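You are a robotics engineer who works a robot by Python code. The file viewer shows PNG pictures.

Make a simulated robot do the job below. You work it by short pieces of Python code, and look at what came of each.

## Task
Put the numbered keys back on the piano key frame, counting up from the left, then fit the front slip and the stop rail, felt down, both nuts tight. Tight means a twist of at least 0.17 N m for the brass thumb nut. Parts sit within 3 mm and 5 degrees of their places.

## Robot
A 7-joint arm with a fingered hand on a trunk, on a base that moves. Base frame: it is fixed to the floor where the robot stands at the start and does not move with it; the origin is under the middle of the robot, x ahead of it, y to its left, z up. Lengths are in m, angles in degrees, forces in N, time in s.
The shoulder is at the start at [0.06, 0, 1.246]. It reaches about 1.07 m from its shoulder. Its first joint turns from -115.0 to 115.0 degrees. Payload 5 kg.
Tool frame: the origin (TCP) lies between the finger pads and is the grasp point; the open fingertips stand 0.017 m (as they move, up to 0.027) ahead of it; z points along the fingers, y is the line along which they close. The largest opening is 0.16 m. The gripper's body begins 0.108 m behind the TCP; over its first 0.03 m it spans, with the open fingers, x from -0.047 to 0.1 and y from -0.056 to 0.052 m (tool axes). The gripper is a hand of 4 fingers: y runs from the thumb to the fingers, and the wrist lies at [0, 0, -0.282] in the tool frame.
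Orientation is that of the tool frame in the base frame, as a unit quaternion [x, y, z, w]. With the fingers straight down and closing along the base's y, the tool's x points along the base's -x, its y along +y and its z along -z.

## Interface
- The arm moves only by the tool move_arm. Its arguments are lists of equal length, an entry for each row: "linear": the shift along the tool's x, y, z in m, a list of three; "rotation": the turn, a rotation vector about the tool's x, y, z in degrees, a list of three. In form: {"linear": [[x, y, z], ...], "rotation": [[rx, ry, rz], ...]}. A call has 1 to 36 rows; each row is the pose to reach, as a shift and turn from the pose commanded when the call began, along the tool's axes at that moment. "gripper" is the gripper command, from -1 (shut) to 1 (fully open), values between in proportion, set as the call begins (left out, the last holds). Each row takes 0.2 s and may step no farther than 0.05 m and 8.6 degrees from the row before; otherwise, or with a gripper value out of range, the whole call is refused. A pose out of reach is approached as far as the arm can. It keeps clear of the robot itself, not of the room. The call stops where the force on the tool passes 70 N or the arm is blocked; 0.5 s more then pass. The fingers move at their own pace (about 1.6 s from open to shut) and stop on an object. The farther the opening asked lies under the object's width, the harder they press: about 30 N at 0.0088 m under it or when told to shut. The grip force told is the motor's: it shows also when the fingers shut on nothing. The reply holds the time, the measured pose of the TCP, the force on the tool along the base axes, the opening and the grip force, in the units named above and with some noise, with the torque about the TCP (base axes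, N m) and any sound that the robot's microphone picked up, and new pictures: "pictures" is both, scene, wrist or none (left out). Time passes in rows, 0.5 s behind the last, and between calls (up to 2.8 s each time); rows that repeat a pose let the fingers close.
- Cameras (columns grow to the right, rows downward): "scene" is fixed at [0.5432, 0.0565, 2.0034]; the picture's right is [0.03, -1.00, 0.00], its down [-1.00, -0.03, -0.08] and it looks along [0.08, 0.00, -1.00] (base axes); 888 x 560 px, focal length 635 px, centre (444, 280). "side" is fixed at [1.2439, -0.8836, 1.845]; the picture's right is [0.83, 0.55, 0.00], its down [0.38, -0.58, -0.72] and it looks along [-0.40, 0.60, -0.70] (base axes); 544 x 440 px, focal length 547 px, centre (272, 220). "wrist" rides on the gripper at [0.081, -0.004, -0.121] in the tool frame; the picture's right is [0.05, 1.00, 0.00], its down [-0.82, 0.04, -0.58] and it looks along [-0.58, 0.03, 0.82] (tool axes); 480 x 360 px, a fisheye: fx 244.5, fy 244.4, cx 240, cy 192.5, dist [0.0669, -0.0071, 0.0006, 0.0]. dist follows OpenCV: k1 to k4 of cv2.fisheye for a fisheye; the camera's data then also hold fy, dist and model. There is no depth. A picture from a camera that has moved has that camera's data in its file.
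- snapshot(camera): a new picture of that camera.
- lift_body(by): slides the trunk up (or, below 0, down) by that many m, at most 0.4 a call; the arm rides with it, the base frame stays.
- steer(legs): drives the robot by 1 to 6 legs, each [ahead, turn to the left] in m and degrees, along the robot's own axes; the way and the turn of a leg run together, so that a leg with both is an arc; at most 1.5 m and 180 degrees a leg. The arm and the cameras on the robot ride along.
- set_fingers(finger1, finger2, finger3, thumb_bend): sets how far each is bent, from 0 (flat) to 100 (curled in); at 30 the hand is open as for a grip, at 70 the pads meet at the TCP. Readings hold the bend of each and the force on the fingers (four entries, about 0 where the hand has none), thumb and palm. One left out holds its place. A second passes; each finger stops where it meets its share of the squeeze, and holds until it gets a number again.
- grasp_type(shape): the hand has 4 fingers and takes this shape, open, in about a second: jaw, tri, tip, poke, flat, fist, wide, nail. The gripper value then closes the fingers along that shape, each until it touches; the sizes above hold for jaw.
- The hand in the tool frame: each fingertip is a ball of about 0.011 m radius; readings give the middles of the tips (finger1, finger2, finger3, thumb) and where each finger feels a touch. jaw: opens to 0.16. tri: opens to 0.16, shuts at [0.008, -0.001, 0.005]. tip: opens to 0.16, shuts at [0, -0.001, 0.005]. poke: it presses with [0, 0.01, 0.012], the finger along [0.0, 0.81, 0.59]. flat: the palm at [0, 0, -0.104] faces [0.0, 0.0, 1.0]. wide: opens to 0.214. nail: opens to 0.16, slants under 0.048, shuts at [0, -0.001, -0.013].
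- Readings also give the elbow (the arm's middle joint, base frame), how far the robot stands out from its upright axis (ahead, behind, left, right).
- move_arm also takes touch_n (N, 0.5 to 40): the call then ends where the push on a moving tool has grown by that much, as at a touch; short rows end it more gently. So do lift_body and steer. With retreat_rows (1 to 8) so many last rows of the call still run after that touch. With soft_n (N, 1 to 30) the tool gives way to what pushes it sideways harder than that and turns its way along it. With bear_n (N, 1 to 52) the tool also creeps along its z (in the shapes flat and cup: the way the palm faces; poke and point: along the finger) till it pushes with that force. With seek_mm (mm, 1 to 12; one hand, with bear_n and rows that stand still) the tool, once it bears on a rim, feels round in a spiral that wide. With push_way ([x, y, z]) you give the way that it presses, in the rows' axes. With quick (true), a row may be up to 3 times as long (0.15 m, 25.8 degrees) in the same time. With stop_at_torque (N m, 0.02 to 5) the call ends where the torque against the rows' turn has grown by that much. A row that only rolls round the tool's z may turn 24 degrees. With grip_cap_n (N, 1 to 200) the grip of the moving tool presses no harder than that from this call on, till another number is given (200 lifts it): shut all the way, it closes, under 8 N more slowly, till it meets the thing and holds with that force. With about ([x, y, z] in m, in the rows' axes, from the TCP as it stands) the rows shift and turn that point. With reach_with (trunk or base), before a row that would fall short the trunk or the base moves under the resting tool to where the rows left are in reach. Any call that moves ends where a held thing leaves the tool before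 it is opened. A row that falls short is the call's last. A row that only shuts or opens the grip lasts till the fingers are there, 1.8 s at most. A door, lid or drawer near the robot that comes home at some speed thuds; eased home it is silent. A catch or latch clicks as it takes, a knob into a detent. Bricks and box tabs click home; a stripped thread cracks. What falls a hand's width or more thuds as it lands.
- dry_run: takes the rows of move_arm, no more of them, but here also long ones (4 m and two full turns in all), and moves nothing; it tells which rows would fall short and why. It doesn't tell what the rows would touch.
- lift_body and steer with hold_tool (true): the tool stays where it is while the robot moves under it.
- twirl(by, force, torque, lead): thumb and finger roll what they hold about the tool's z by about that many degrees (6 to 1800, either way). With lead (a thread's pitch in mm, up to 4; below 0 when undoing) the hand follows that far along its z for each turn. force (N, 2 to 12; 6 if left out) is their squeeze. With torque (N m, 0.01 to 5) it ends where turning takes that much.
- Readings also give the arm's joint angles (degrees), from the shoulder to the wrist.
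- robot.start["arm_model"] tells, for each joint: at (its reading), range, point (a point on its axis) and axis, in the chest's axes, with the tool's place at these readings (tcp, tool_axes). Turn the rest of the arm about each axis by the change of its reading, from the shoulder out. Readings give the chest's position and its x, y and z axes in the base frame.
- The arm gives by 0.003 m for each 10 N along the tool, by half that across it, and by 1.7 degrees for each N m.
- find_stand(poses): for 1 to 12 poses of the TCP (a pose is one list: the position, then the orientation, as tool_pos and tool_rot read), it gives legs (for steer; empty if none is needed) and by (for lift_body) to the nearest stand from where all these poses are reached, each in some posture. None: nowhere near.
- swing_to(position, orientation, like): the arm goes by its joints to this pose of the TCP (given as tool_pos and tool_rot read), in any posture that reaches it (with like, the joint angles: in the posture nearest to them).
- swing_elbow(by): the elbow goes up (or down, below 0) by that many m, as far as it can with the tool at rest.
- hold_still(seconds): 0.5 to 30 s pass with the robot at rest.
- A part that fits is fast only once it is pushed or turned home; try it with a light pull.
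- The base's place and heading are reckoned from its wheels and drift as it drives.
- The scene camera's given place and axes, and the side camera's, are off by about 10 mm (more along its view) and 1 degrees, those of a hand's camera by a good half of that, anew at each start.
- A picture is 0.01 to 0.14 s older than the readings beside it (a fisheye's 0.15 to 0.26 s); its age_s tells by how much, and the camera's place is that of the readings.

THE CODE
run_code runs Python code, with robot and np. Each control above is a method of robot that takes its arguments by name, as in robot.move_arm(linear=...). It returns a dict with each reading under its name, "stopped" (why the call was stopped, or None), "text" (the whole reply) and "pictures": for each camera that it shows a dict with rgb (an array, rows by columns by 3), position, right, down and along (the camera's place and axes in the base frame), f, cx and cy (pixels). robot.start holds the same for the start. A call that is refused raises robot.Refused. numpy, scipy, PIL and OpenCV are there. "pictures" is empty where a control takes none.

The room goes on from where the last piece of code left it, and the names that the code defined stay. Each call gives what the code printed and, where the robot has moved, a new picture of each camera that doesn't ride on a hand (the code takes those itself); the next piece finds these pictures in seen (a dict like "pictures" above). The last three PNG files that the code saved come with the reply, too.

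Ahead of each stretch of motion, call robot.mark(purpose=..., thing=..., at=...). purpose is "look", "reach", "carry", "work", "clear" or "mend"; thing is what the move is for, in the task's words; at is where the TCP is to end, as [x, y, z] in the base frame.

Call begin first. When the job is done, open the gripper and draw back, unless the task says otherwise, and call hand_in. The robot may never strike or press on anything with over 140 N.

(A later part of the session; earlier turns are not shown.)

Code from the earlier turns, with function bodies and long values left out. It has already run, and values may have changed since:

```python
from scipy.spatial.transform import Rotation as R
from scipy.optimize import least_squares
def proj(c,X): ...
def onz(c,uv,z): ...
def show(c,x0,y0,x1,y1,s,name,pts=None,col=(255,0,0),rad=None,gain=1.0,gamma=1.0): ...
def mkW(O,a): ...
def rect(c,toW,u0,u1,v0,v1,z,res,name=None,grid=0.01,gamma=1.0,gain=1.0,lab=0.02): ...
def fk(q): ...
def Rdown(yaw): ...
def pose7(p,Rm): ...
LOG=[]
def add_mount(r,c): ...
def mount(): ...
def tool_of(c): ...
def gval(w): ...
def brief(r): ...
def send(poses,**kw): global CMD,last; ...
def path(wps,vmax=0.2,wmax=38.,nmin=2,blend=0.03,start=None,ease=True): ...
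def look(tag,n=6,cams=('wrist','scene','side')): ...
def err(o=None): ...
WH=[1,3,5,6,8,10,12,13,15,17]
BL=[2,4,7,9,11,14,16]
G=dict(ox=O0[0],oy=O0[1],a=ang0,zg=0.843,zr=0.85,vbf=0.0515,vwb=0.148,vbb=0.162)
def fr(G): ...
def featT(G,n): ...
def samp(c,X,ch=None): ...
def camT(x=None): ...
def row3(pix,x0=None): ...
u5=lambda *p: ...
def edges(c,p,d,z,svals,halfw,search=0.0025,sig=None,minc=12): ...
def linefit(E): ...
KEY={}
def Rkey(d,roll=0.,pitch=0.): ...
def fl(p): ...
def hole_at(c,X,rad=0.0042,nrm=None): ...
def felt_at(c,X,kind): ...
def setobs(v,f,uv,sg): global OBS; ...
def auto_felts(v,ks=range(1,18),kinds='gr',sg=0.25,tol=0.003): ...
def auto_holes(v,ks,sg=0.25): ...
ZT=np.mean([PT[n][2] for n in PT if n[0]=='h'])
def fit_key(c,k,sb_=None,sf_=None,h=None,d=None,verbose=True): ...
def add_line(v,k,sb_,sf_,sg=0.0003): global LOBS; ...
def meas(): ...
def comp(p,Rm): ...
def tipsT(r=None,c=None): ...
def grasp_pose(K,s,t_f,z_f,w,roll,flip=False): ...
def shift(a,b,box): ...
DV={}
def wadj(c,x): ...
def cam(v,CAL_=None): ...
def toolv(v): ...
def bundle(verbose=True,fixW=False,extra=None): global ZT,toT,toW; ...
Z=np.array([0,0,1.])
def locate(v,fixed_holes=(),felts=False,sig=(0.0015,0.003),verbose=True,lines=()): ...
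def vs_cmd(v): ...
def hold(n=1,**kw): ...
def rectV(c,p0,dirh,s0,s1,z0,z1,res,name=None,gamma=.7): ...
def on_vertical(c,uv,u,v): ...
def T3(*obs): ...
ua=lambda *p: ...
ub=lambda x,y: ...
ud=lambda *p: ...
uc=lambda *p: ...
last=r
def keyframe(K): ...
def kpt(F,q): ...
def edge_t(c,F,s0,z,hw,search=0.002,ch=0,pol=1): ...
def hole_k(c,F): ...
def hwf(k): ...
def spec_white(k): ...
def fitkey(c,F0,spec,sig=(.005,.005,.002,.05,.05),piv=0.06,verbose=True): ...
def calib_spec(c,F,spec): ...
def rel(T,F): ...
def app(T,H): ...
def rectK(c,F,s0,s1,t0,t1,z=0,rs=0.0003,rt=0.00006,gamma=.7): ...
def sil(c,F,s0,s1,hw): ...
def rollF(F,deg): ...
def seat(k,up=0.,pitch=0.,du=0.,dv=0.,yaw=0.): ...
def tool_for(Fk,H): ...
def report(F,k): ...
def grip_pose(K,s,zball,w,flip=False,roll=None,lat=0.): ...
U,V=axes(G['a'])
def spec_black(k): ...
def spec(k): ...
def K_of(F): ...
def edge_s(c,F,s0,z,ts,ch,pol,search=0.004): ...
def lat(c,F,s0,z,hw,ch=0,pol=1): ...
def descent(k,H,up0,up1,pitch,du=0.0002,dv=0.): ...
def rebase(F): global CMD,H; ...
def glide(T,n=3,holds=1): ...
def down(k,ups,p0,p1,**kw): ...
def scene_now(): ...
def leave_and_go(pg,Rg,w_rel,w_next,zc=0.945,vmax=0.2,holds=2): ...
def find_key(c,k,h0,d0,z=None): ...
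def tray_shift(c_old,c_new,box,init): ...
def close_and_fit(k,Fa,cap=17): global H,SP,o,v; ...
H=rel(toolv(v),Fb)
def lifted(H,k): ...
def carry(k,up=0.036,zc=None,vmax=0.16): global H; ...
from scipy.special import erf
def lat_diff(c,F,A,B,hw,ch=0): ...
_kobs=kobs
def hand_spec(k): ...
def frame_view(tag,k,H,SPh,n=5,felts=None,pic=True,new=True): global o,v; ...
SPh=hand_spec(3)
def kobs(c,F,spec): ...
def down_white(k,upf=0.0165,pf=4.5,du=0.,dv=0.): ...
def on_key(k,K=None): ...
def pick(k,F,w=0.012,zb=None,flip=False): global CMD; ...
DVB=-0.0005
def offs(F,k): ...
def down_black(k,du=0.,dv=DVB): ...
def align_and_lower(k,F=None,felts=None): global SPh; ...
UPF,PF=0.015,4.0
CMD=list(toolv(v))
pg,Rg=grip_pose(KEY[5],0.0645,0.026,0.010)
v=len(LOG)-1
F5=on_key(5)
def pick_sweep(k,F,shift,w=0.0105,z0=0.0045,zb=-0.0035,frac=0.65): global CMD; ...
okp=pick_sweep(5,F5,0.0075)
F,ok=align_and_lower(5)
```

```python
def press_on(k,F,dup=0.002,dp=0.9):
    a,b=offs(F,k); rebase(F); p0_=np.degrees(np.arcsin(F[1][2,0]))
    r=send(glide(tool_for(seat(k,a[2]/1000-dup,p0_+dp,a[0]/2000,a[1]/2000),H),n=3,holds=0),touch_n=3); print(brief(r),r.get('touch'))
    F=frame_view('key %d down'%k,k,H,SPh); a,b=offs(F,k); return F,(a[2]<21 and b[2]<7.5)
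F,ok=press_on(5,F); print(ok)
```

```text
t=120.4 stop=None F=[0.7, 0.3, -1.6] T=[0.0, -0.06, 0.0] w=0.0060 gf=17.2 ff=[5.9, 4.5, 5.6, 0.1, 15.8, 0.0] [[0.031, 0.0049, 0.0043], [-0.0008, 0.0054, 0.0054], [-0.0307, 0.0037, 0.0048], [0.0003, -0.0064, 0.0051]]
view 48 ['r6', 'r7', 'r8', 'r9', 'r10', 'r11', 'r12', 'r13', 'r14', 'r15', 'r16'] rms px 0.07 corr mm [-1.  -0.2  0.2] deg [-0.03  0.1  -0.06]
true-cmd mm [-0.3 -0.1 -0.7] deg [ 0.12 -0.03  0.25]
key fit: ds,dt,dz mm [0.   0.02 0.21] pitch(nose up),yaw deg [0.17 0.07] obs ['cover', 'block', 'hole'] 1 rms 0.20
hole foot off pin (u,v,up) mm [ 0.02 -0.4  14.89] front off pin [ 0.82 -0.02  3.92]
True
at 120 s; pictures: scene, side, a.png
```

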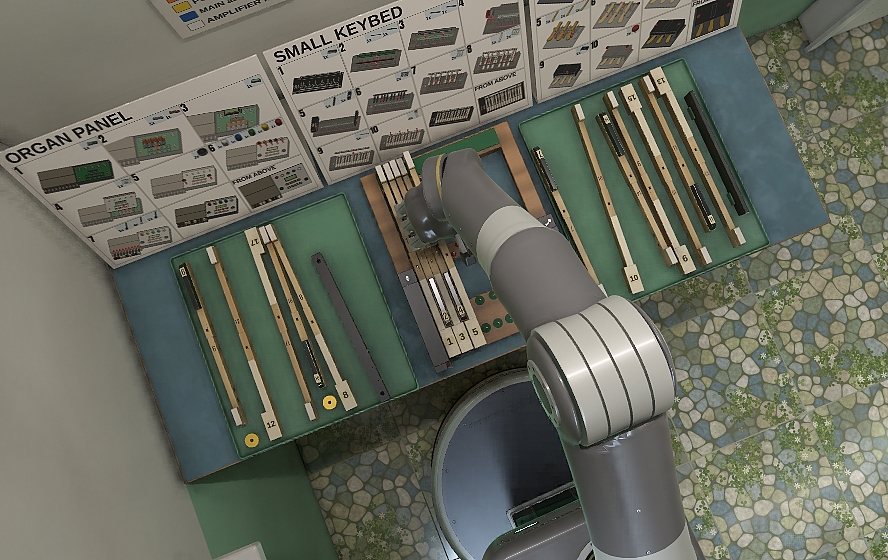

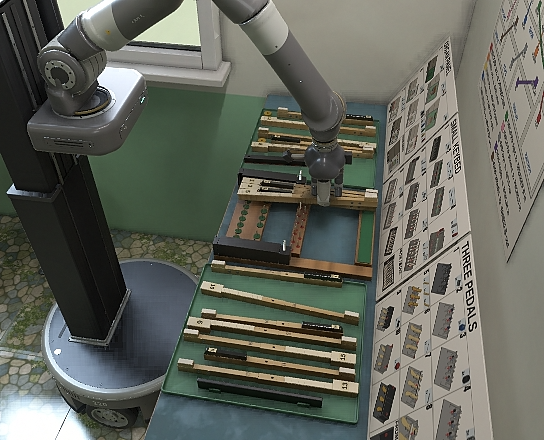

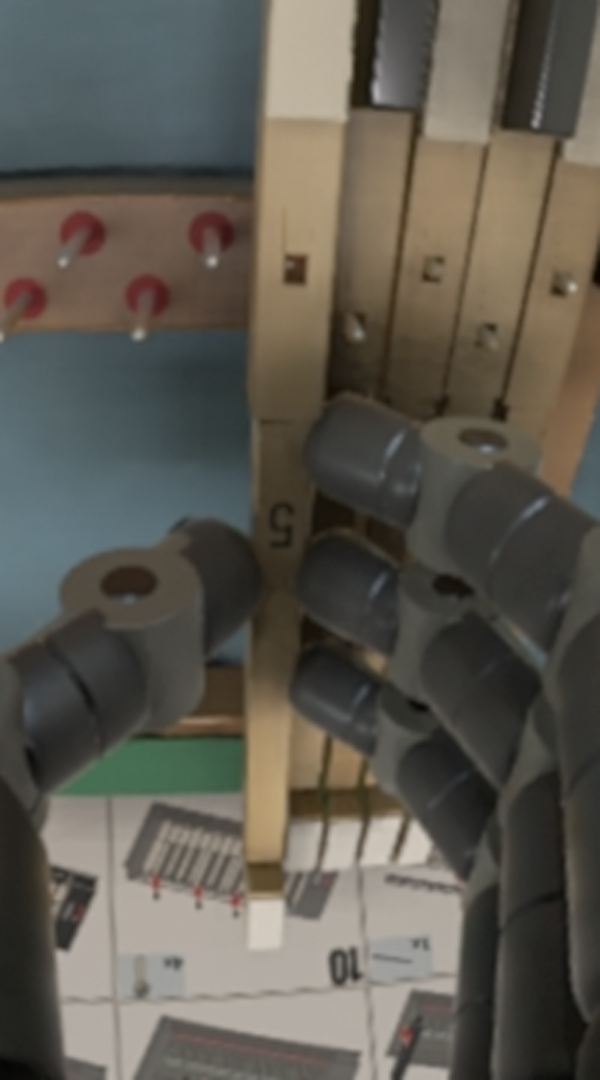

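```python
CMD=list(toolv(v)); THING,NEXT='key 5','key 6'
pg,Rg=grasp_pose(KEY[6],0.030,0.0127,0.0070,0.009,-3)
r=leave_and_go(pg+Z*0.012,Rg,0.0125,0.009)
o=look('over 14|6',n=5); v=len(LOG)-1; locate(v,[7,14,6,15,11,13]); print(vs_cmd(v))
p,Rm=toolv(v); print(np.round(toT(np.array(last['fingertips'])@Rm.T+p)*1000,1))
rect(cam(v),toW,0.25,0.44,0.04,0.31,ZT,0.00025,'a.png',gamma=.7)
rect(scene_now(),toW,-0.16,0.16,-0.06,0.36,0.8775,0.0004,'b.png',gamma=.8)
```

```text
released t=121.8 stop=None F=[0.1, 0.6, 0.0] T=[0.0, 0.0, -0.01] w=0.0116 gf=0.0 ff=[0.0, 0.0, 0.0, 0.0, 0.0, 0.0]
arrived t=125.5 stop=None F=[-0.1, -0.1, 0.8] T=[-0.03, -0.03, 0.01] w=0.0096 gf=0.1 ff=[0.1, 0.1, 0.1, 0.1, 0.0, 0.0]
view 49 ['h7', 'h14', 'h6', 'h15', 'h11', 'h13'] rms px 1.59 corr mm [ 1.1  0.6 -0.8] deg [0.03 0.   0.12]
true-cmd mm [ 1.4 -0.4 -1.8] deg [ 0.19 -0.01  0.01]
[[335.8 126.7 862.5]
 [335.9 156.8 862.3]
 [335.6 186.3 862.8]
 [368.1 156.9 862.6]]
at 126 s; pictures: scene, side, a.png, b.png
```

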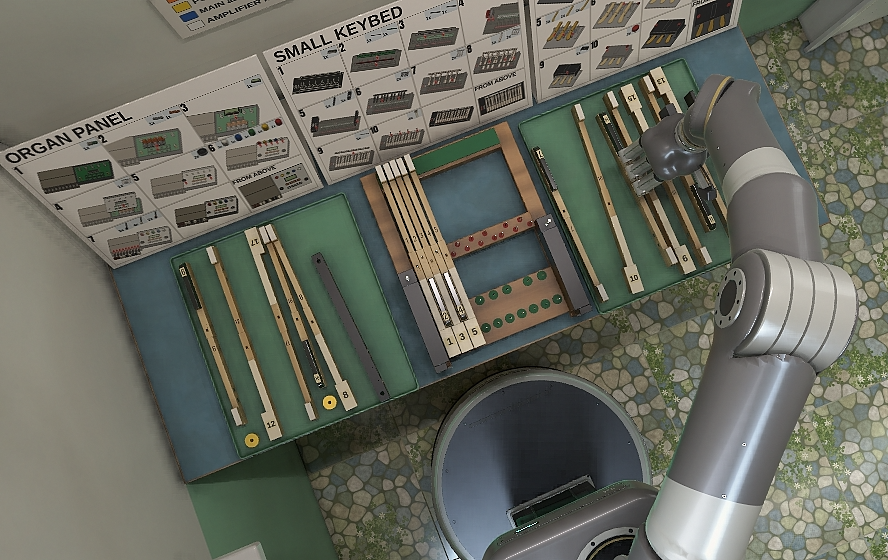

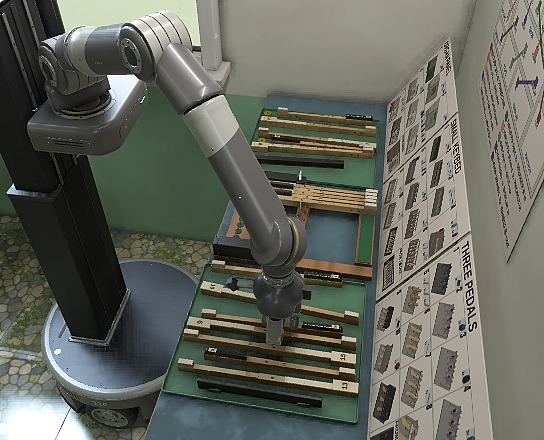

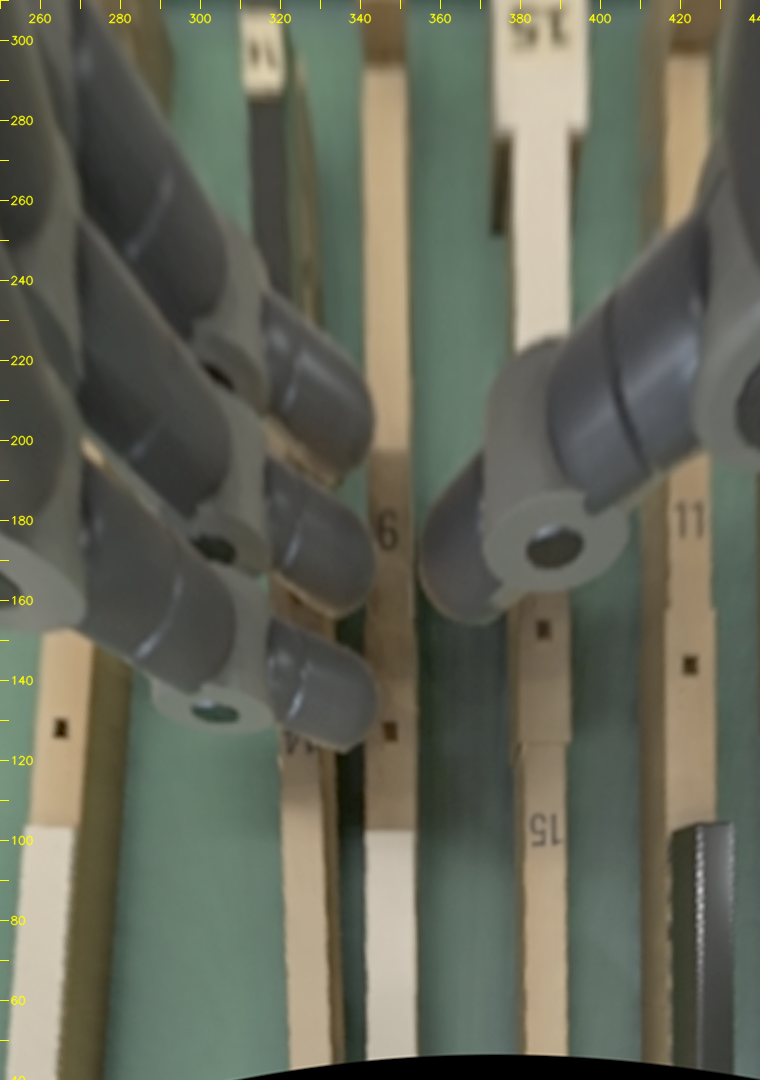

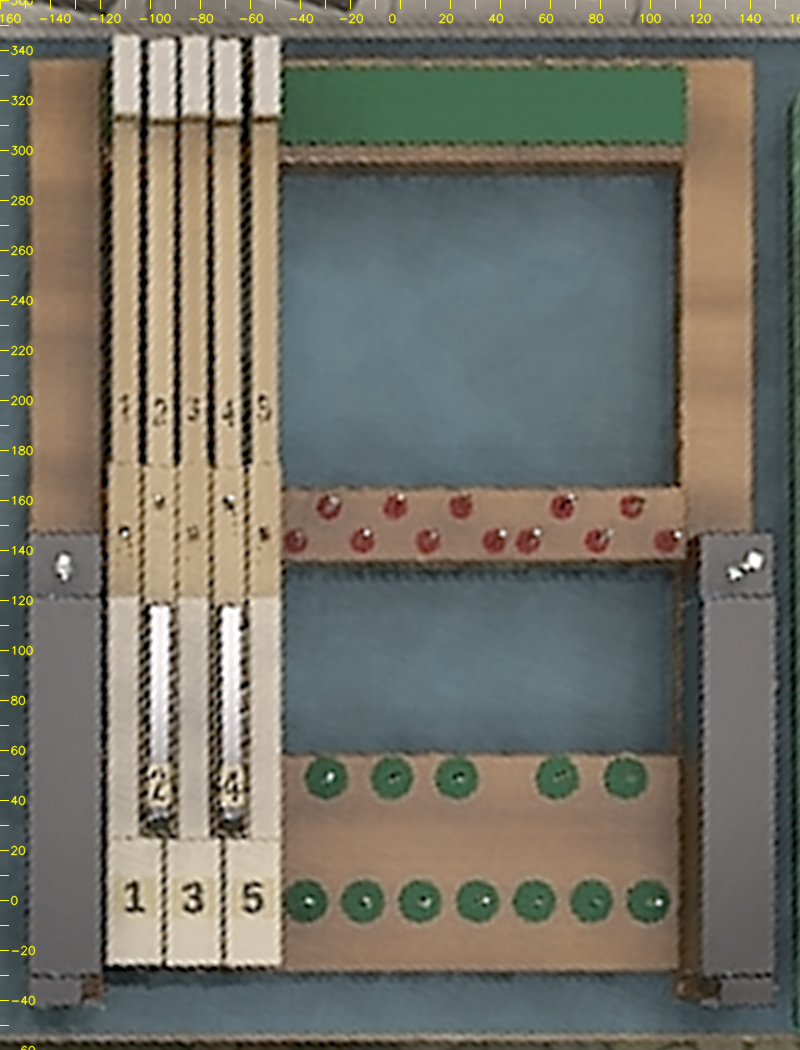

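```python
DV[v]=np.zeros(6); locate(v,[6,15,11,13]); CMD=list(toolv(v))
p,Rm=CMD; print(np.round(toT(np.array(last['fingertips'])@Rm.T+p)*1000,1))
pg,Rg=grasp_pose(KEY[6],0.030,0.0118,0.0064,0.0096,-3)
robot.mark(purpose='work',thing='key 14 (to free key 6)',at=fl(pg))
r=send(path([(pg+Z*0.004,Rg),(pg,Rg)],vmax=0.02,blend=0.002),touch_n=3); print(brief(r),r.get('touch'))
r=robot.set_fingers(finger1=58,finger2=58,finger3=58); last=r; print(brief(r),r['fingertips'],r.get('touch'))
o=look('14 aside',n=5); v=len(LOG)-1; locate(v,[6,15,11,13]); print(vs_cmd(v))
p,Rm=toolv(v); print(np.round(toT(np.array(last['fingertips'])@Rm.T+p)*1000,1))
rect(cam(v),toW,0.25,0.44,0.04,0.31,ZT,0.00025,'a.png',gamma=.7)
```

```text
view 49 ['h6', 'h15', 'h11', 'h13'] rms px 0.40 corr mm [ 1.3  0.7 -1.4] deg [ 0.04 -0.09  0.27]
[[336.1 126.7 861.9]
 [336.1 156.8 861.7]
 [335.8 186.3 862.2]
 [368.3 157.  862.1]]
t=126.8 stop=None F=[0.2, 0.2, 1.5] T=[-0.02, 0.0, 0.0] w=0.0096 gf=0.0 ff=[0.0, 0.0, 0.0, 0.0, 0.0, 0.1] None
t=128.1 stop=None F=[-0.8, 0.9, -0.3] T=[0.03, 0.04, 0.02] w=0.0426 gf=0.2 ff=[0.6, 0.2, 0.0, 0.1, 0.0, 0.0] [[0.0298, 0.032, 0.0067], [-0.001, 0.0333, 0.0065], [-0.0303, 0.034, 0.0073], [0.0002, -0.017, 0.0039]] [[0.0371, 0.0337, 0.0177], None, None, None]
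view 50 ['h6', 'h15', 'h11', 'h13'] rms px 0.54 corr mm [-0.3  2.1 -0.5] deg [0.03 0.   0.01]
true-cmd mm [-0.8  0.4  2.1] deg [-0.25  0.17 -0.12]
[[318.1 127.9 854. ]
 [316.7 158.6 854.1]
 [315.8 187.9 853.2]
 [367.  157.7 853.9]]
at 128 s; pictures: scene, side, a.png
```

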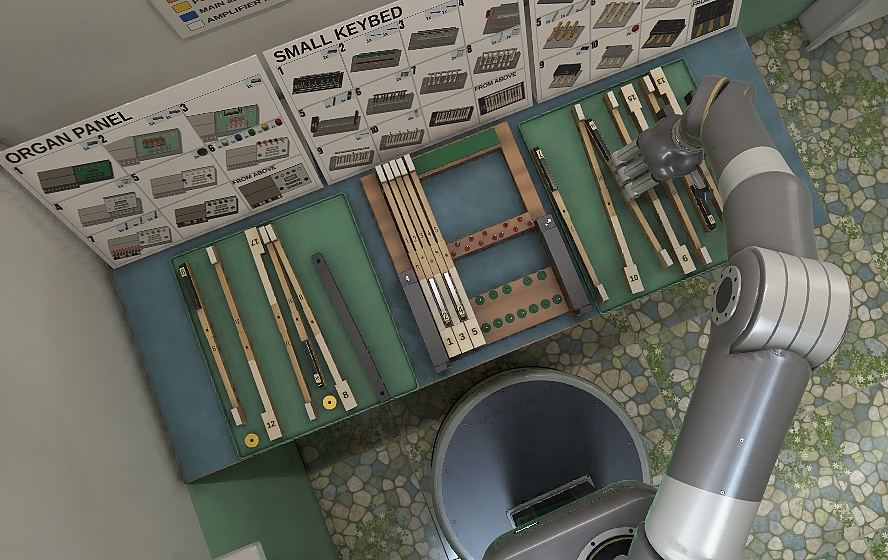

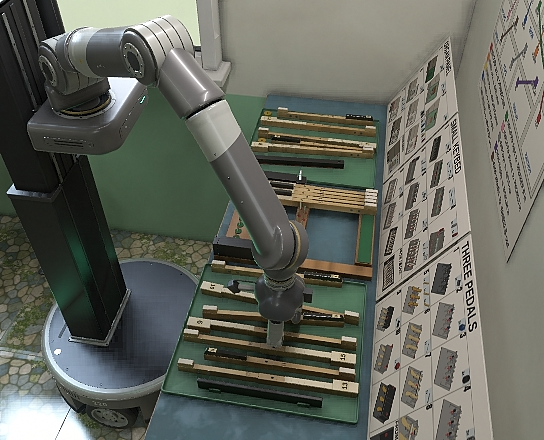

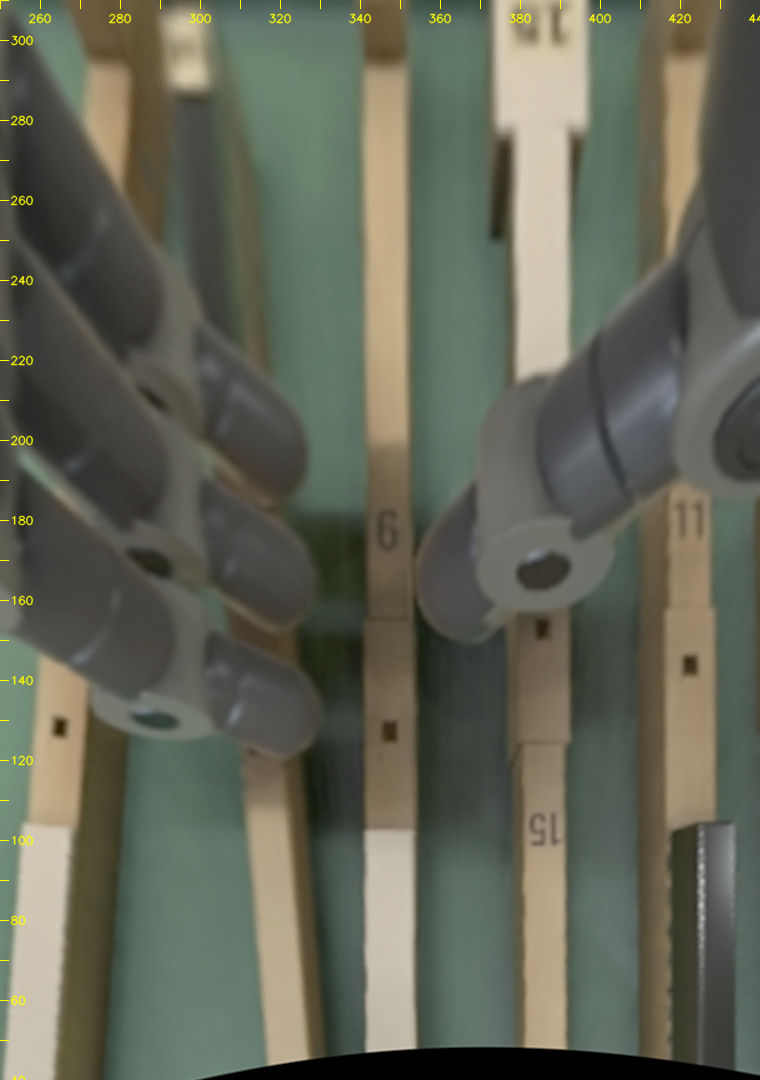

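```python
def pick_sweep(k,F,shift,w=0.0105,z0=0.0045,zb=-0.0035,frac=0.65,setw=False,flip=False):
    global CMD
    CMD=list(toolv(v)); K=K_of(F)
    p0_,Rg=grip_pose(K,0.0645,z0,w); side=-Rkey(K['d'])[:,1]
    p1_=p0_+side*shift*frac; p2_=p0_+side*shift+Z*(zb-z0)
    robot.mark(purpose='reach',thing='key %d'%k,at=fl(p2_))
    rows=path([(p0_+Z*0.005,Rg),(p0_,Rg)],vmax=0.035,wmax=20,blend=0.002)
    rows+=path([(p1_,Rg),(p2_,Rg)],vmax=0.014,blend=0.0015,start=(p0_,Rg))
    r=send(rows,touch_n=4,**(dict(gripper=gval(w)) if setw else {})); print('down',brief(r),r.get('touch'))
    if r['stopped'] or max(r['finger forces'])>2.5: return False
    r=close_and_fit(k,(F[0]+side*shift,F[1]))
    return r['grip_width']>0.004 and min(r['finger forces'][:3])>3
F6=on_key(6)
okp=pick_sweep(6,F6,0.005,setw=True); print(okp)
rect(cam(v),toW,0.25,0.44,0.08,0.33,ZT,0.00025,'b.png',gamma=.7)
```

```text
key fit: ds,dt,dz mm [-0.21 -0.21  0.39] pitch(nose up),yaw deg [-0.02  0.04] obs ['cover', 'block', 'hole'] 12 rms 0.58
down t=131.9 stop=None F=[-0.7, -0.2, 1.2] T=[-0.01, 0.05, 0.0] w=0.0110 gf=0.1 ff=[0.2, 0.0, 0.0, 0.1, 0.1, 0.0] None
closed t=133.1 stop=None F=[-0.3, 0.9, 0.0] T=[0.01, -0.02, 0.0] w=0.0065 gf=17.1 ff=[5.5, 5.2, 5.5, 0.0, 16.0, 0.0] [[0.0295, 0.0046, 0.0043], [0.0001, 0.0041, 0.0052], [-0.0308, 0.0041, 0.0061], [0.0004, -0.0062, 0.0051]]
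key fit: ds,dt,dz mm [-0.51  0.6  -0.53] pitch(nose up),yaw deg [-0.06 -0.98] obs ['cover', 'step', 'block', 'hole'] 12 rms 0.74
key fit: ds,dt,dz mm [ 0.01  0.01 -0.07] pitch(nose up),yaw deg [-0.04 -0.01] obs ['cover', 'step', 'block', 'hole'] 12 rms 0.73
tips in key frame [[34.7, 13.4, -3.6], [65.0, 13.5, -3.5], [94.4, 13.6, -3.8], [64.0, -15.6, -4.4]]
True
at 133 s; pictures: scene, side, a.png, b.png
```

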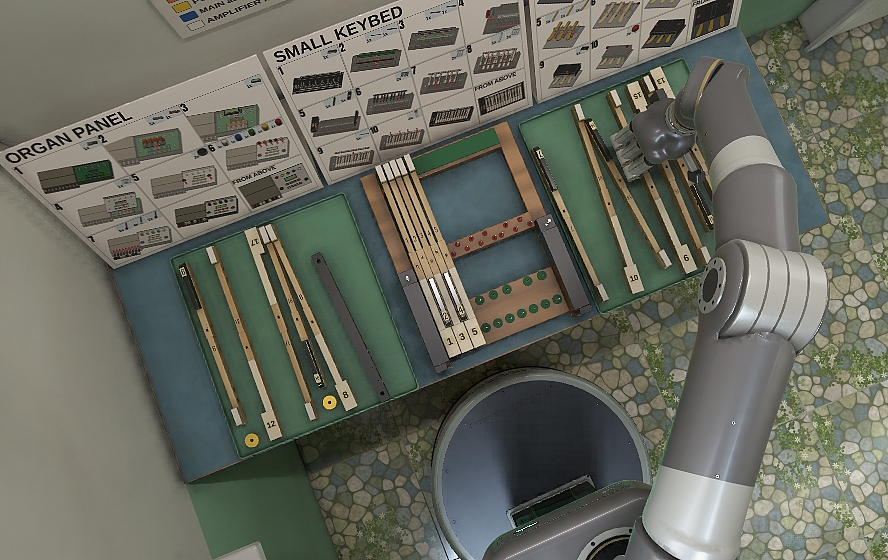

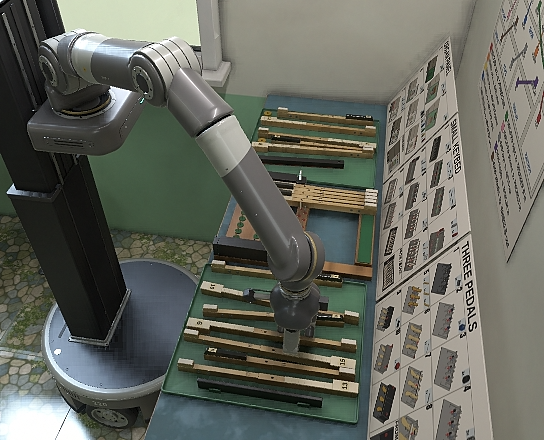

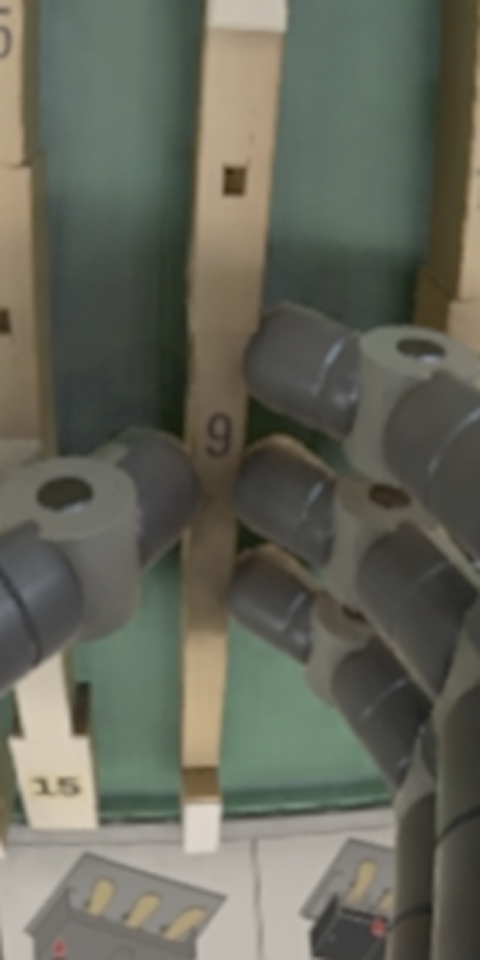

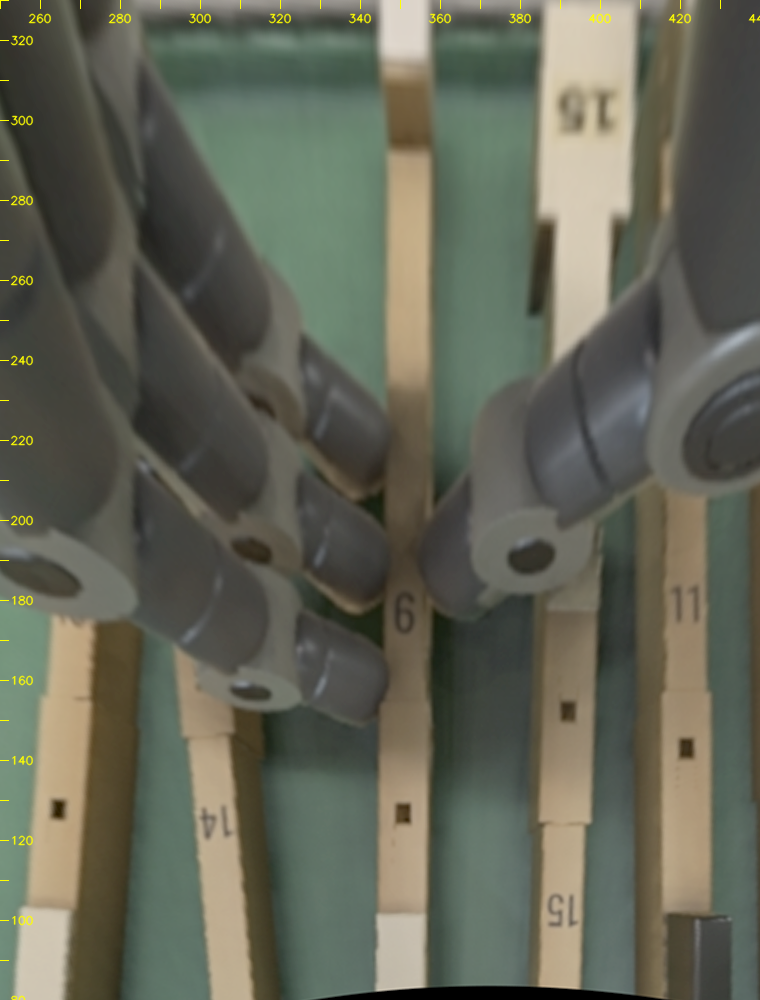

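```python
def lat_diff(c,F,A,B,hw,ch=0):
    ts=np.arange(-hw-0.004,hw+0.004,0.0002)
    def pr(L): return np.mean([samp(c,kpt(F,np.c_[np.full(len(ts),s_),ts,np.full(len(ts),z_)]))[0][:,ch] for s_,z_ in L],0)
    d=pr(A)-pr(B); px=np.linalg.norm(np.diff(proj(c,kpt(F,[[A[0][0],0,A[0][1]],[A[0][0],0.001,A[0][1]]])),axis=0)); sg=0.001*0.95/px*1.414
    def f(x):
        L=0.5*(1+erf((ts-x[0]-hw)/sg)); Rr=0.5*(1-erf((ts-x[0]+hw)/sg)); return (x[1]*(1-L-Rr)+x[2]*L+x[3]*Rr-d)
    s=least_squares(f,[0,d[len(d)//2],0,0],x_scale=[.001,10,10,10])
    q=np.std(s.fun)/max(np.hypot(s.x[1]-s.x[2],s.x[1]-s.x[3])/1.414,1e-6)
    if s.x[1]<12 or q>0.2 or abs(s.x[0])>0.003: return None
    return s.x[0],q
def kobs(c,F,spec):
    O=_kobs(c,F,spec)
    if 'block' in spec['S']:
        sb_=spec['S']['block'][0]; e=edge_s(c,F,*spec['S']['block'])
        if e:
            s0=e[0]; g_=0.004 if sb_>0.16 else 0.008; off=np.array([0.1 if sb_>0.16 else 0.2,0])
            for A,B,z_,ch in (([(s0-g_*a,0) for a in(1,1.3,1.6)],[(s0,z_) for z_ in(0.003,0.004,0.005)],0.002,0),([(s0+g_*a,0.0135) for a in(1,1.4,1.8)],[(s0,z_) for z_ in(0.006,0.007,0.008)],0.011,2)):
                t_=lat_diff(c,F,A,B,0.0052,ch)
                if t_ is not None: O.append(('t',np.array([sb_,0,z_]),proj(c,kpt(F,[s0,t_[0],z_]))[0]-off,.15+2*t_[1]))
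    return O
Fb=app(toolv(v),H); print([(np.round(o_[1]*1000),np.round((proj(cam(v),kpt(Fb,o_[1]))[0]-o_[2])[0],2),round(o_[3],2)) for o_ in kobs(cam(v),Fb,hand_spec(6)) if o_[0]=='t'])
YB=0.1
_seat=seat
def seat(k,up=0.,pitch=0.,du=0.,dv=0.,yaw=None): return _seat(k,up,pitch,du,dv,YB if yaw is None else yaw)
def align_and_lower(k,F=None,felts=None):
    global SPh
    SPh=hand_spec(k); dv=DVB if k in BL else 0.
    if F is None: F=frame_view('key %d over pins'%k,k,H,SPh,pic=False,felts=felts)
    for it in range(3):
        rebase(F); far=offs(F,k)[0][2]>29
        r=send(glide(tool_for(seat(k,0.0263 if it==0 else 0.0259,0.5 if k in BL else 0.3,0,dv),H),n=4 if far else 2))
        F=frame_view('key %d over pin'%k,k,H,SPh,pic=False,felts=felts); a,b=offs(F,k)
        if abs(a[0])<0.75 and abs(a[1]-dv*1000)<0.9 and abs(b[0]-0.3)<1.3: break
    else: return F,False
    rebase(F)
    r=send(down_black(k) if k in BL else down_white(k,UPF,PF),touch_n=3); print('lowered',brief(r))
    F=frame_view('key %d down'%k,k,H,SPh,felts=felts); a,b=offs(F,k)
    return F,(a[2]<21 and b[2]<7.5)
UPF,PF=0.0138,4.3
carry(6,up=0.036); F,ok=align_and_lower(6); print('OK',ok)
```

```text
[(array([166.,   0.,   2.]), np.float64(0.03), np.float64(0.19)), (array([166.,   0.,  11.]), np.float64(0.02), np.float64(0.21))]
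carried t=137.5 stop=None F=[0.1, -0.3, -0.6] T=[0.03, -0.03, 0.05] w=0.0062 gf=16.7 ff=[5.3, 5.4, 5.4, 0.1, 16.2, 0.1]
view 52 ['r7', 'r8', 'r9', 'r10', 'r11', 'r12', 'r13', 'r14', 'r15', 'r16', 'r17'] rms px 0.05 corr mm [ 0.2 -0.  -0.3] deg [-0.01 -0.03  0.04]
true-cmd mm [-0.1 -1.3 -2.4] deg [ 0.05  0.12 -0.22]
key fit: ds,dt,dz mm [0.28 0.09 0.09] pitch(nose up),yaw deg [0.06 0.28] obs ['cover', 'block', 'hole'] 2 rms 0.24
hole foot off pin (u,v,up) mm [-0.15 -1.48 33.73] front off pin [ 0.26 -1.46 33.73]
view 53 ['r7', 'r8', 'r9', 'r10', 'r11', 'r12', 'r13', 'r14', 'r15', 'r16', 'r17'] rms px 0.04 corr mm [-0.4  0.8  0.5] deg [ 0.03 -0.01 -0.03]
true-cmd mm [-0.1  1.2  2.4] deg [-0.24  0.16  0.09]
key fit: ds,dt,dz mm [-0.01 -0.11  0.01] pitch(nose up),yaw deg [-0.01 -0.1 ] obs ['cover', 'block', 'hole'] 2 rms 0.50
hole foot off pin (u,v,up) mm [-0.06  1.12 28.99] front off pin [ 0.18  1.13 28.81]
view 54 ['r7', 'r8', 'r9', 'r10', 'r11', 'r12', 'r13', 'r14', 'r15', 'r16', 'r17'] rms px 0.05 corr mm [-0.3 -0.3  0.5] deg [-0.02  0.03 -0.05]
true-cmd mm [-0.3  0.5 -0.2] deg [ 0.2  -0.15 -0.07]
key fit: ds,dt,dz mm [-0.02 -0.07  0.03] pitch(nose up),yaw deg [-0.02 -0.15] obs ['cover', 'block', 'hole'] 2 rms 0.02
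hole foot off pin (u,v,up) mm [-0.38  0.52 25.52] front off pin [-0.68  0.52 24.21]
lowered t=142.1 stop=None F=[0.4, 0.4, -0.7] T=[0.01, -0.02, 0.01] w=0.0061 gf=16.7 ff=[4.8, 5.9, 5.3, 0.0, 16.2, 0.0]
view 55 ['r7', 'r8', 'r9', 'r10', 'r11', 'r12', 'r13', 'r14', 'r15', 'r16', 'r17'] rms px 0.06 corr mm [ 0.8 -0.3 -0.7] deg [-0.03  0.03 -0.08]
true-cmd mm [ 0.5 -0.3  0.6] deg [-0.24 -0.11 -0.12]
key fit: ds,dt,dz mm [0.08 0.01 0.24] pitch(nose up),yaw deg [0.09 0.01] obs ['cover', 'block', 'hole'] 2 rms 0.56
hole foot off pin (u,v,up) mm [ 0.38 -0.38 14.99] front off pin [ 0.37 -0.03  4.86]
OK True
at 142 s; pictures: scene, side, a.png
```

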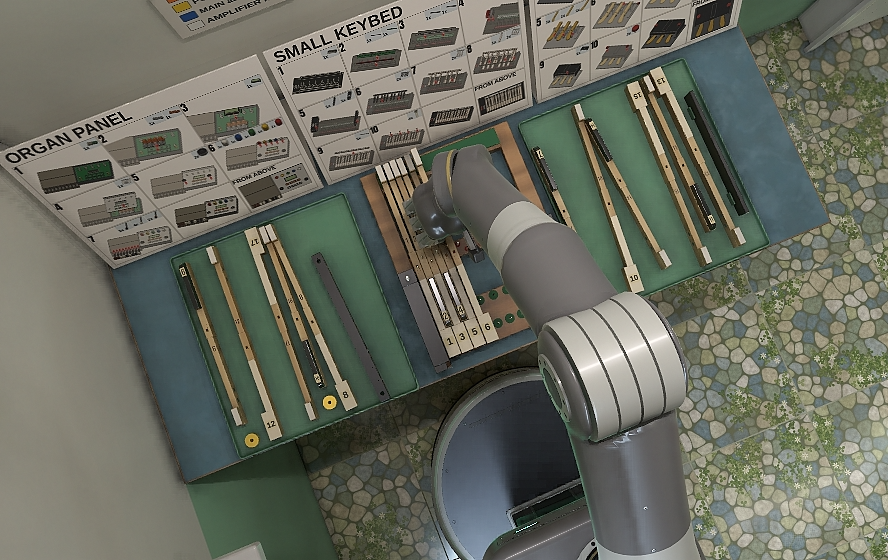

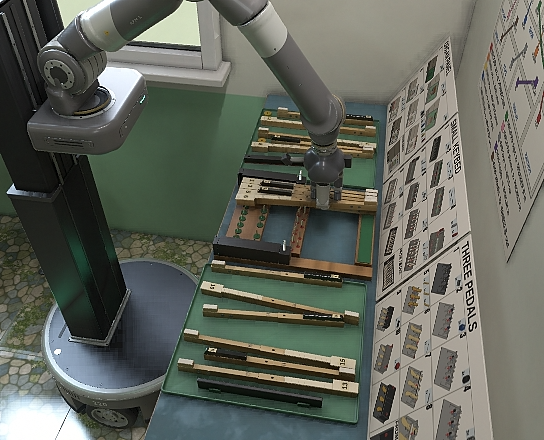

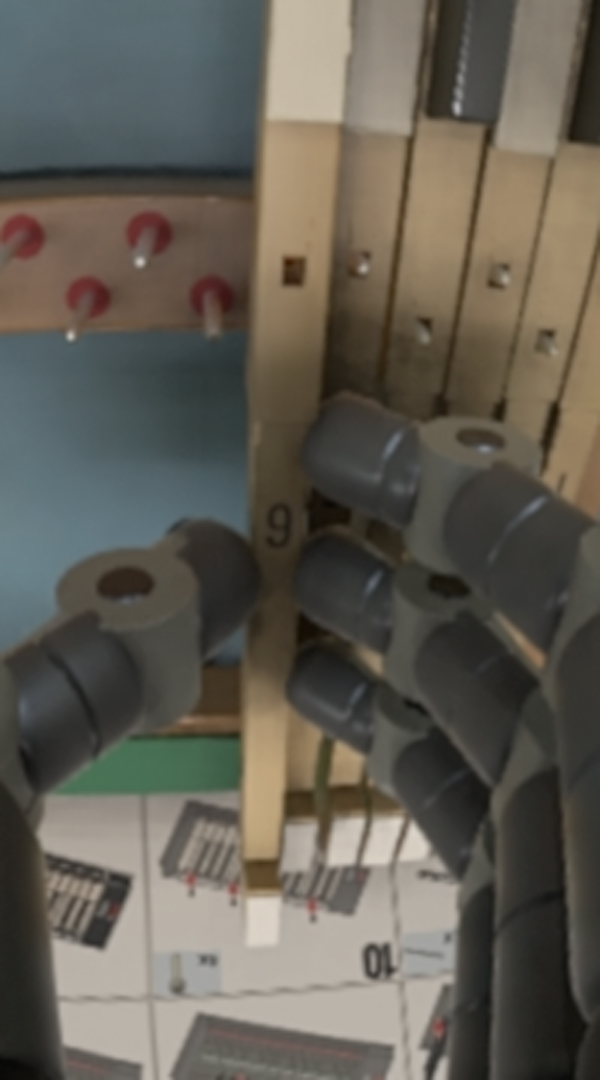

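```python
def via_turn(p0_,R0_,p1_,R1_,sense):
    """middle waypoint for a turn of about 180 degrees about the upright; sense=+1 clockwise seen from above"""
    a=R.from_matrix(R1_@R0_.T).as_rotvec(degrees=True)
    if np.linalg.norm(a)<140: return []
    y0=np.degrees(np.arctan2(R0_[1,0],R0_[0,0])); y1=np.degrees(np.arctan2(R1_[1,0],R1_[0,0]))
    dy=(y1-y0)%360; dy=dy-360 if sense>0 else dy
    Ra=R.from_rotvec(Z*dy/2,degrees=True).as_matrix()@R0_; Rb=R.from_rotvec(-Z*dy/2,degrees=True).as_matrix()@R1_
    return [((p0_+p1_)/2,R.from_matrix([Ra,Rb]).mean().as_matrix())]
def sense_now(): return 1 if CMD[1][:,0]@V<0 else -1
def run_rows(rows,**kw):
    for i in range(0,len(rows),36):
        r=send(rows[i:i+36],**(kw if i==0 else {k:x for k,x in kw.items() if k!='gripper'}))
        if r['stopped']: break
    return r
def leave_and_go(pg,Rg,w_rel,w_next,zc=0.945,vmax=0.2,holds=2):
    pc,Rc=CMD[0].copy(),CMD[1].copy()
    robot.mark(purpose='clear',thing=THING,at=fl(pc+Z*0.012))
    r=send([(pc,Rc),(pc+Z*0.002,Rc),(pc+Z*0.010,Rc)],gripper=gval(w_rel)); print('released',brief(r))
    robot.mark(purpose='reach',thing=NEXT,at=fl(pg))
    a=np.r_[CMD[0][:2],zc]; b=np.r_[pg[:2],zc]
    rows=path([(a,CMD[1])]+via_turn(a,CMD[1],b,Rg,sense_now())+[(b,Rg),(pg,Rg)],vmax=vmax,wmax=42,blend=0.03)+[(pg,Rg)]*holds
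    r=run_rows(rows,**({} if abs(w_next-w_rel)<0.003 else dict(gripper=gval(w_next))))
    print('arrived',len(rows),brief(r),r['joint angles']); return r
def carry(k,up=0.036,zc=None,vmax=0.16):
    global H
    H=lifted(H,k); ph,Rh=tool_for(seat(k,up,dv=-0.0005 if k in WH else 0.0005),H)
    robot.mark(purpose='carry',thing='key %d'%k,at=fl(tool_for(seat(k,0.010,2),H)[0]))
    zc=zc or (0.97 if k in BL else 0.96); a=np.r_[CMD[0][:2],zc]; b=np.r_[ph[:2],zc]
    rows=path([(a,CMD[1])]+via_turn(a,CMD[1],b,Rh,sense_now())+[(b,Rh),(ph,Rh)],vmax=vmax,wmax=42,blend=0.022)+[(ph,Rh)]*2
    r=run_rows(rows); print('carried',len(rows),brief(r)); return r
print('poster top',T3(('S',np.array([262.,54.])),('D',np.array([451.,37.]))) , 'foot',np.round(toT(onz(cam('S'),[(326,186)],0.823))*1000))
CMD=list(toolv(v)); THING,NEXT='key 6','key 7'
pg,Rg=grip_pose(KEY[7],-0.078,0.0075+0.021,0.012)
r=leave_and_go(pg,Rg,0.0125,0.012)
o=look('over key 7',n=5); v=len(LOG)-1
F7=on_key(7); print(np.round(toT(F7[0])*1000,1),KEY[7]['h'])
show(cam(v),0,0,480,360,2.5,'a.png',proj(cam(v),toW([featT(G,(t_,k)) for k in range(7,18) for t_ in 'rg'])),col=(255,255,0),gamma=.8)
```

```text
poster top (array([-195.9,  429.9, 1271.9]), [array([-10.7, -19.3]), array([-10.7,   4.8])]) foot [[-214.  362.  823.]]
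released t=143.6 stop=None F=[0.6, 0.1, -0.1] T=[0.0, -0.02, 0.01] w=0.0124 gf=0.1 ff=[0.1, 0.0, 0.0, 0.1, 0.0, 0.0]
arrived 29 t=149.5 stop=None F=[-1.1, -1.2, 0.3] T=[-0.01, 0.01, -0.01] w=0.0125 gf=0.1 ff=[0.0, 0.0, 0.0, 0.0, 0.0, 0.0] [-11.9, 66.4, -45.6, 83.9, 34.8, 58.1, 27.7]
key fit: ds,dt,dz mm [-0.93 -0.54  1.05] pitch(nose up),yaw deg [0.08 0.36] obs ['labF', 'labB', 'sharp', 'block', 'hole'] 13 rms 0.73
[181.7 147.4 846.3] [0.1818 0.1464 0.8453]
at 150 s; pictures: scene, side, a.png
```

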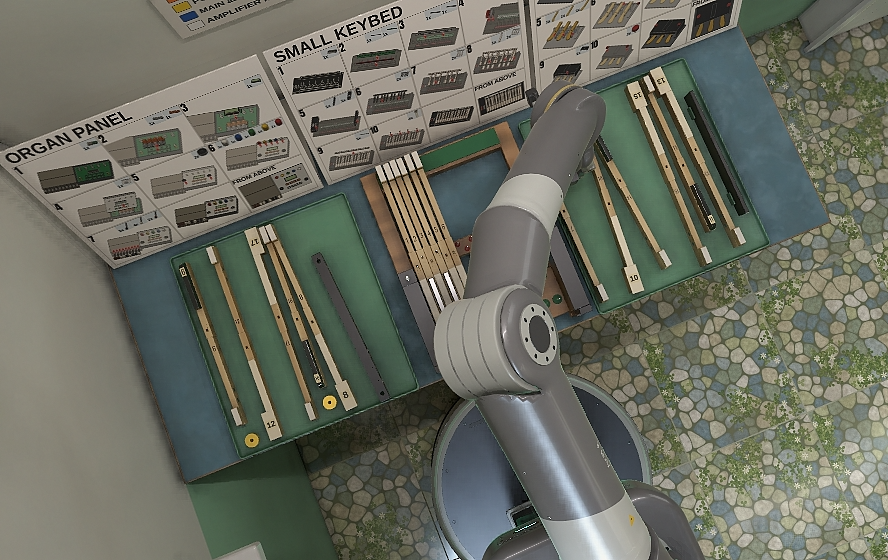

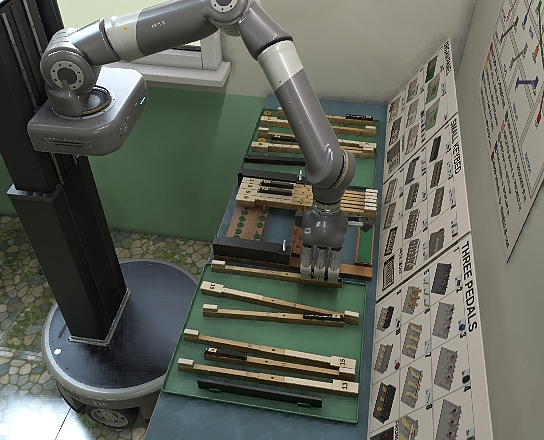

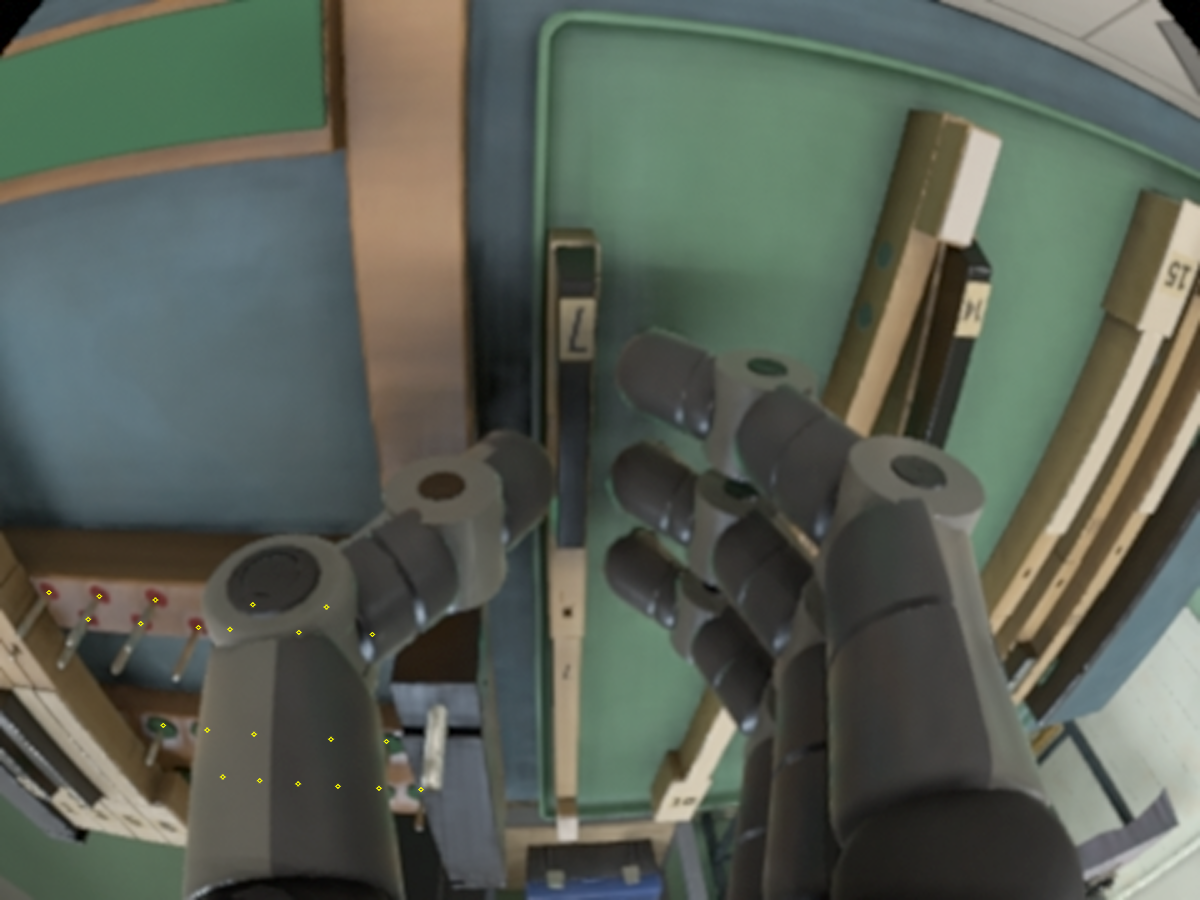

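```python
if pick(7,F7,zb=0.0075):
    carry(7,up=0.035); F,ok=align_and_lower(7); print('OK',ok)
```

```text
down t=151.1 stop=None F=[-0.4, -0.5, 0.4] T=[-0.02, 0.02, -0.02] w=0.0125 gf=0.0 ff=[0.0, 0.1, 0.0, 0.1, 0.1, 0.0] None
closed t=152.3 stop=None F=[0.4, 1.2, -0.6] T=[0.01, -0.03, 0.01] w=0.0059 gf=17.1 ff=[4.7, 5.1, 4.7, 0.0, 14.4, 0.0] [[0.0298, 0.0045, 0.0057], [0.0001, 0.0035, 0.0058], [-0.0299, 0.0036, 0.0053], [-0.0001, -0.0062, 0.0053]]
key fit: ds,dt,dz mm [ 1.1  -0.28  1.01] pitch(nose up),yaw deg [0.13 0.16] obs ['labF', 'labB', 'sharp', 'block', 'hole'] 12 rms 0.57
key fit: ds,dt,dz mm [-0.14 -0.02  0.24] pitch(nose up),yaw deg [0.06 0.01] obs ['labF', 'labB', 'sharp', 'block', 'hole'] 12 rms 0.55
tips in key frame [[-109.1, 13.6, 7.1], [-79.0, 12.7, 7.3], [-48.4, 12.8, 6.6], [-78.8, -14.1, 7.6]]
carried 31 t=158.6 stop=None F=[-0.4, -0.2, -1.1] T=[-0.05, 0.04, -0.01] w=0.0061 gf=17.0 ff=[5.0, 5.7, 4.9, 0.1, 15.5, 0.0]
view 58 ['g8', 'g9', 'g10', 'g11', 'g12', 'g13', 'g14', 'g15', 'g16', 'g17', 'r13', 'r15', 'r17'] rms px 0.07 corr mm [-0.3 -0.5 -1.6] deg [-0.02  0.06  0.07]
true-cmd mm [-0.1 -2.4 -0.9] deg [0.16 0.04 0.13]
key fit: ds,dt,dz mm [-0.45  0.   -0.1 ] pitch(nose up),yaw deg [0.37 0.03] obs ['labF', 'labB', 'sharp', 'block', 'hole'] 3 rms 0.41
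hole foot off pin (u,v,up) mm [-0.31 -2.39 33.71] front off pin [ 0.19 -2.39 34.1 ]
view 59 ['g8', 'g9', 'g10', 'g11', 'g12', 'g13', 'g14', 'g15', 'g16', 'g17', 'r13', 'r15', 'r17'] rms px 0.11 corr mm [-0.3  0.4  0.2] deg [-0.11  0.03  0.05]
true-cmd mm [-0.5  0.4  0.5] deg [-0.07 -0.26  0.16]
key fit: ds,dt,dz mm [ 0.02  0.01 -0.04] pitch(nose up),yaw deg [-0.05 -0.  ] obs ['labF', 'labB', 'sharp', 'block', 'hole'] 3 rms 0.33
hole foot off pin (u,v,up) mm [-0.62 -0.13 26.77] front off pin [-0.13 -0.13 25.85]
STOPPED stopped in row 5: the force on the tool changed by as much as was asked; the commanded pose now lies on the row's line, as far along as the tool got
lowered t=161.3 stop=stopped in row 5: the force on the tool changed by as much as was asked; the commanded pose now lies on the row's line, as far along as the tool got F=[-1.4, 0.1, 0.8] T=[0.02, 0.02, 0.05] w=0.0063 gf=17.0 ff=[4.7, 5.8, 5.7, 0.1, 16.0, 0.0]
view 60 ['g8', 'g9', 'g10', 'g11', 'g12', 'g13', 'g14', 'g15', 'g16', 'g17', 'r17'] rms px 0.07 corr mm [ 0.6  0.4 -1. ] deg [ 0.03 -0.01  0.02]
true-cmd mm [ 0.6  0.4 -0.9] deg [ 0.03 -0.01  0.02]
key fit: ds,dt,dz mm [ 0.31  0.39 -0.16] pitch(nose up),yaw deg [-0.93 -0.71] obs ['labF', 'labB', 'sharp', 'block', 'hole'] 2 rms 0.33
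hole foot off pin (u,v,up) mm [ 1.11  0.65 23.79] front off pin [ 0.2   0.7  20.61]
OK False
at 161 s; pictures: scene, side, a.png
```

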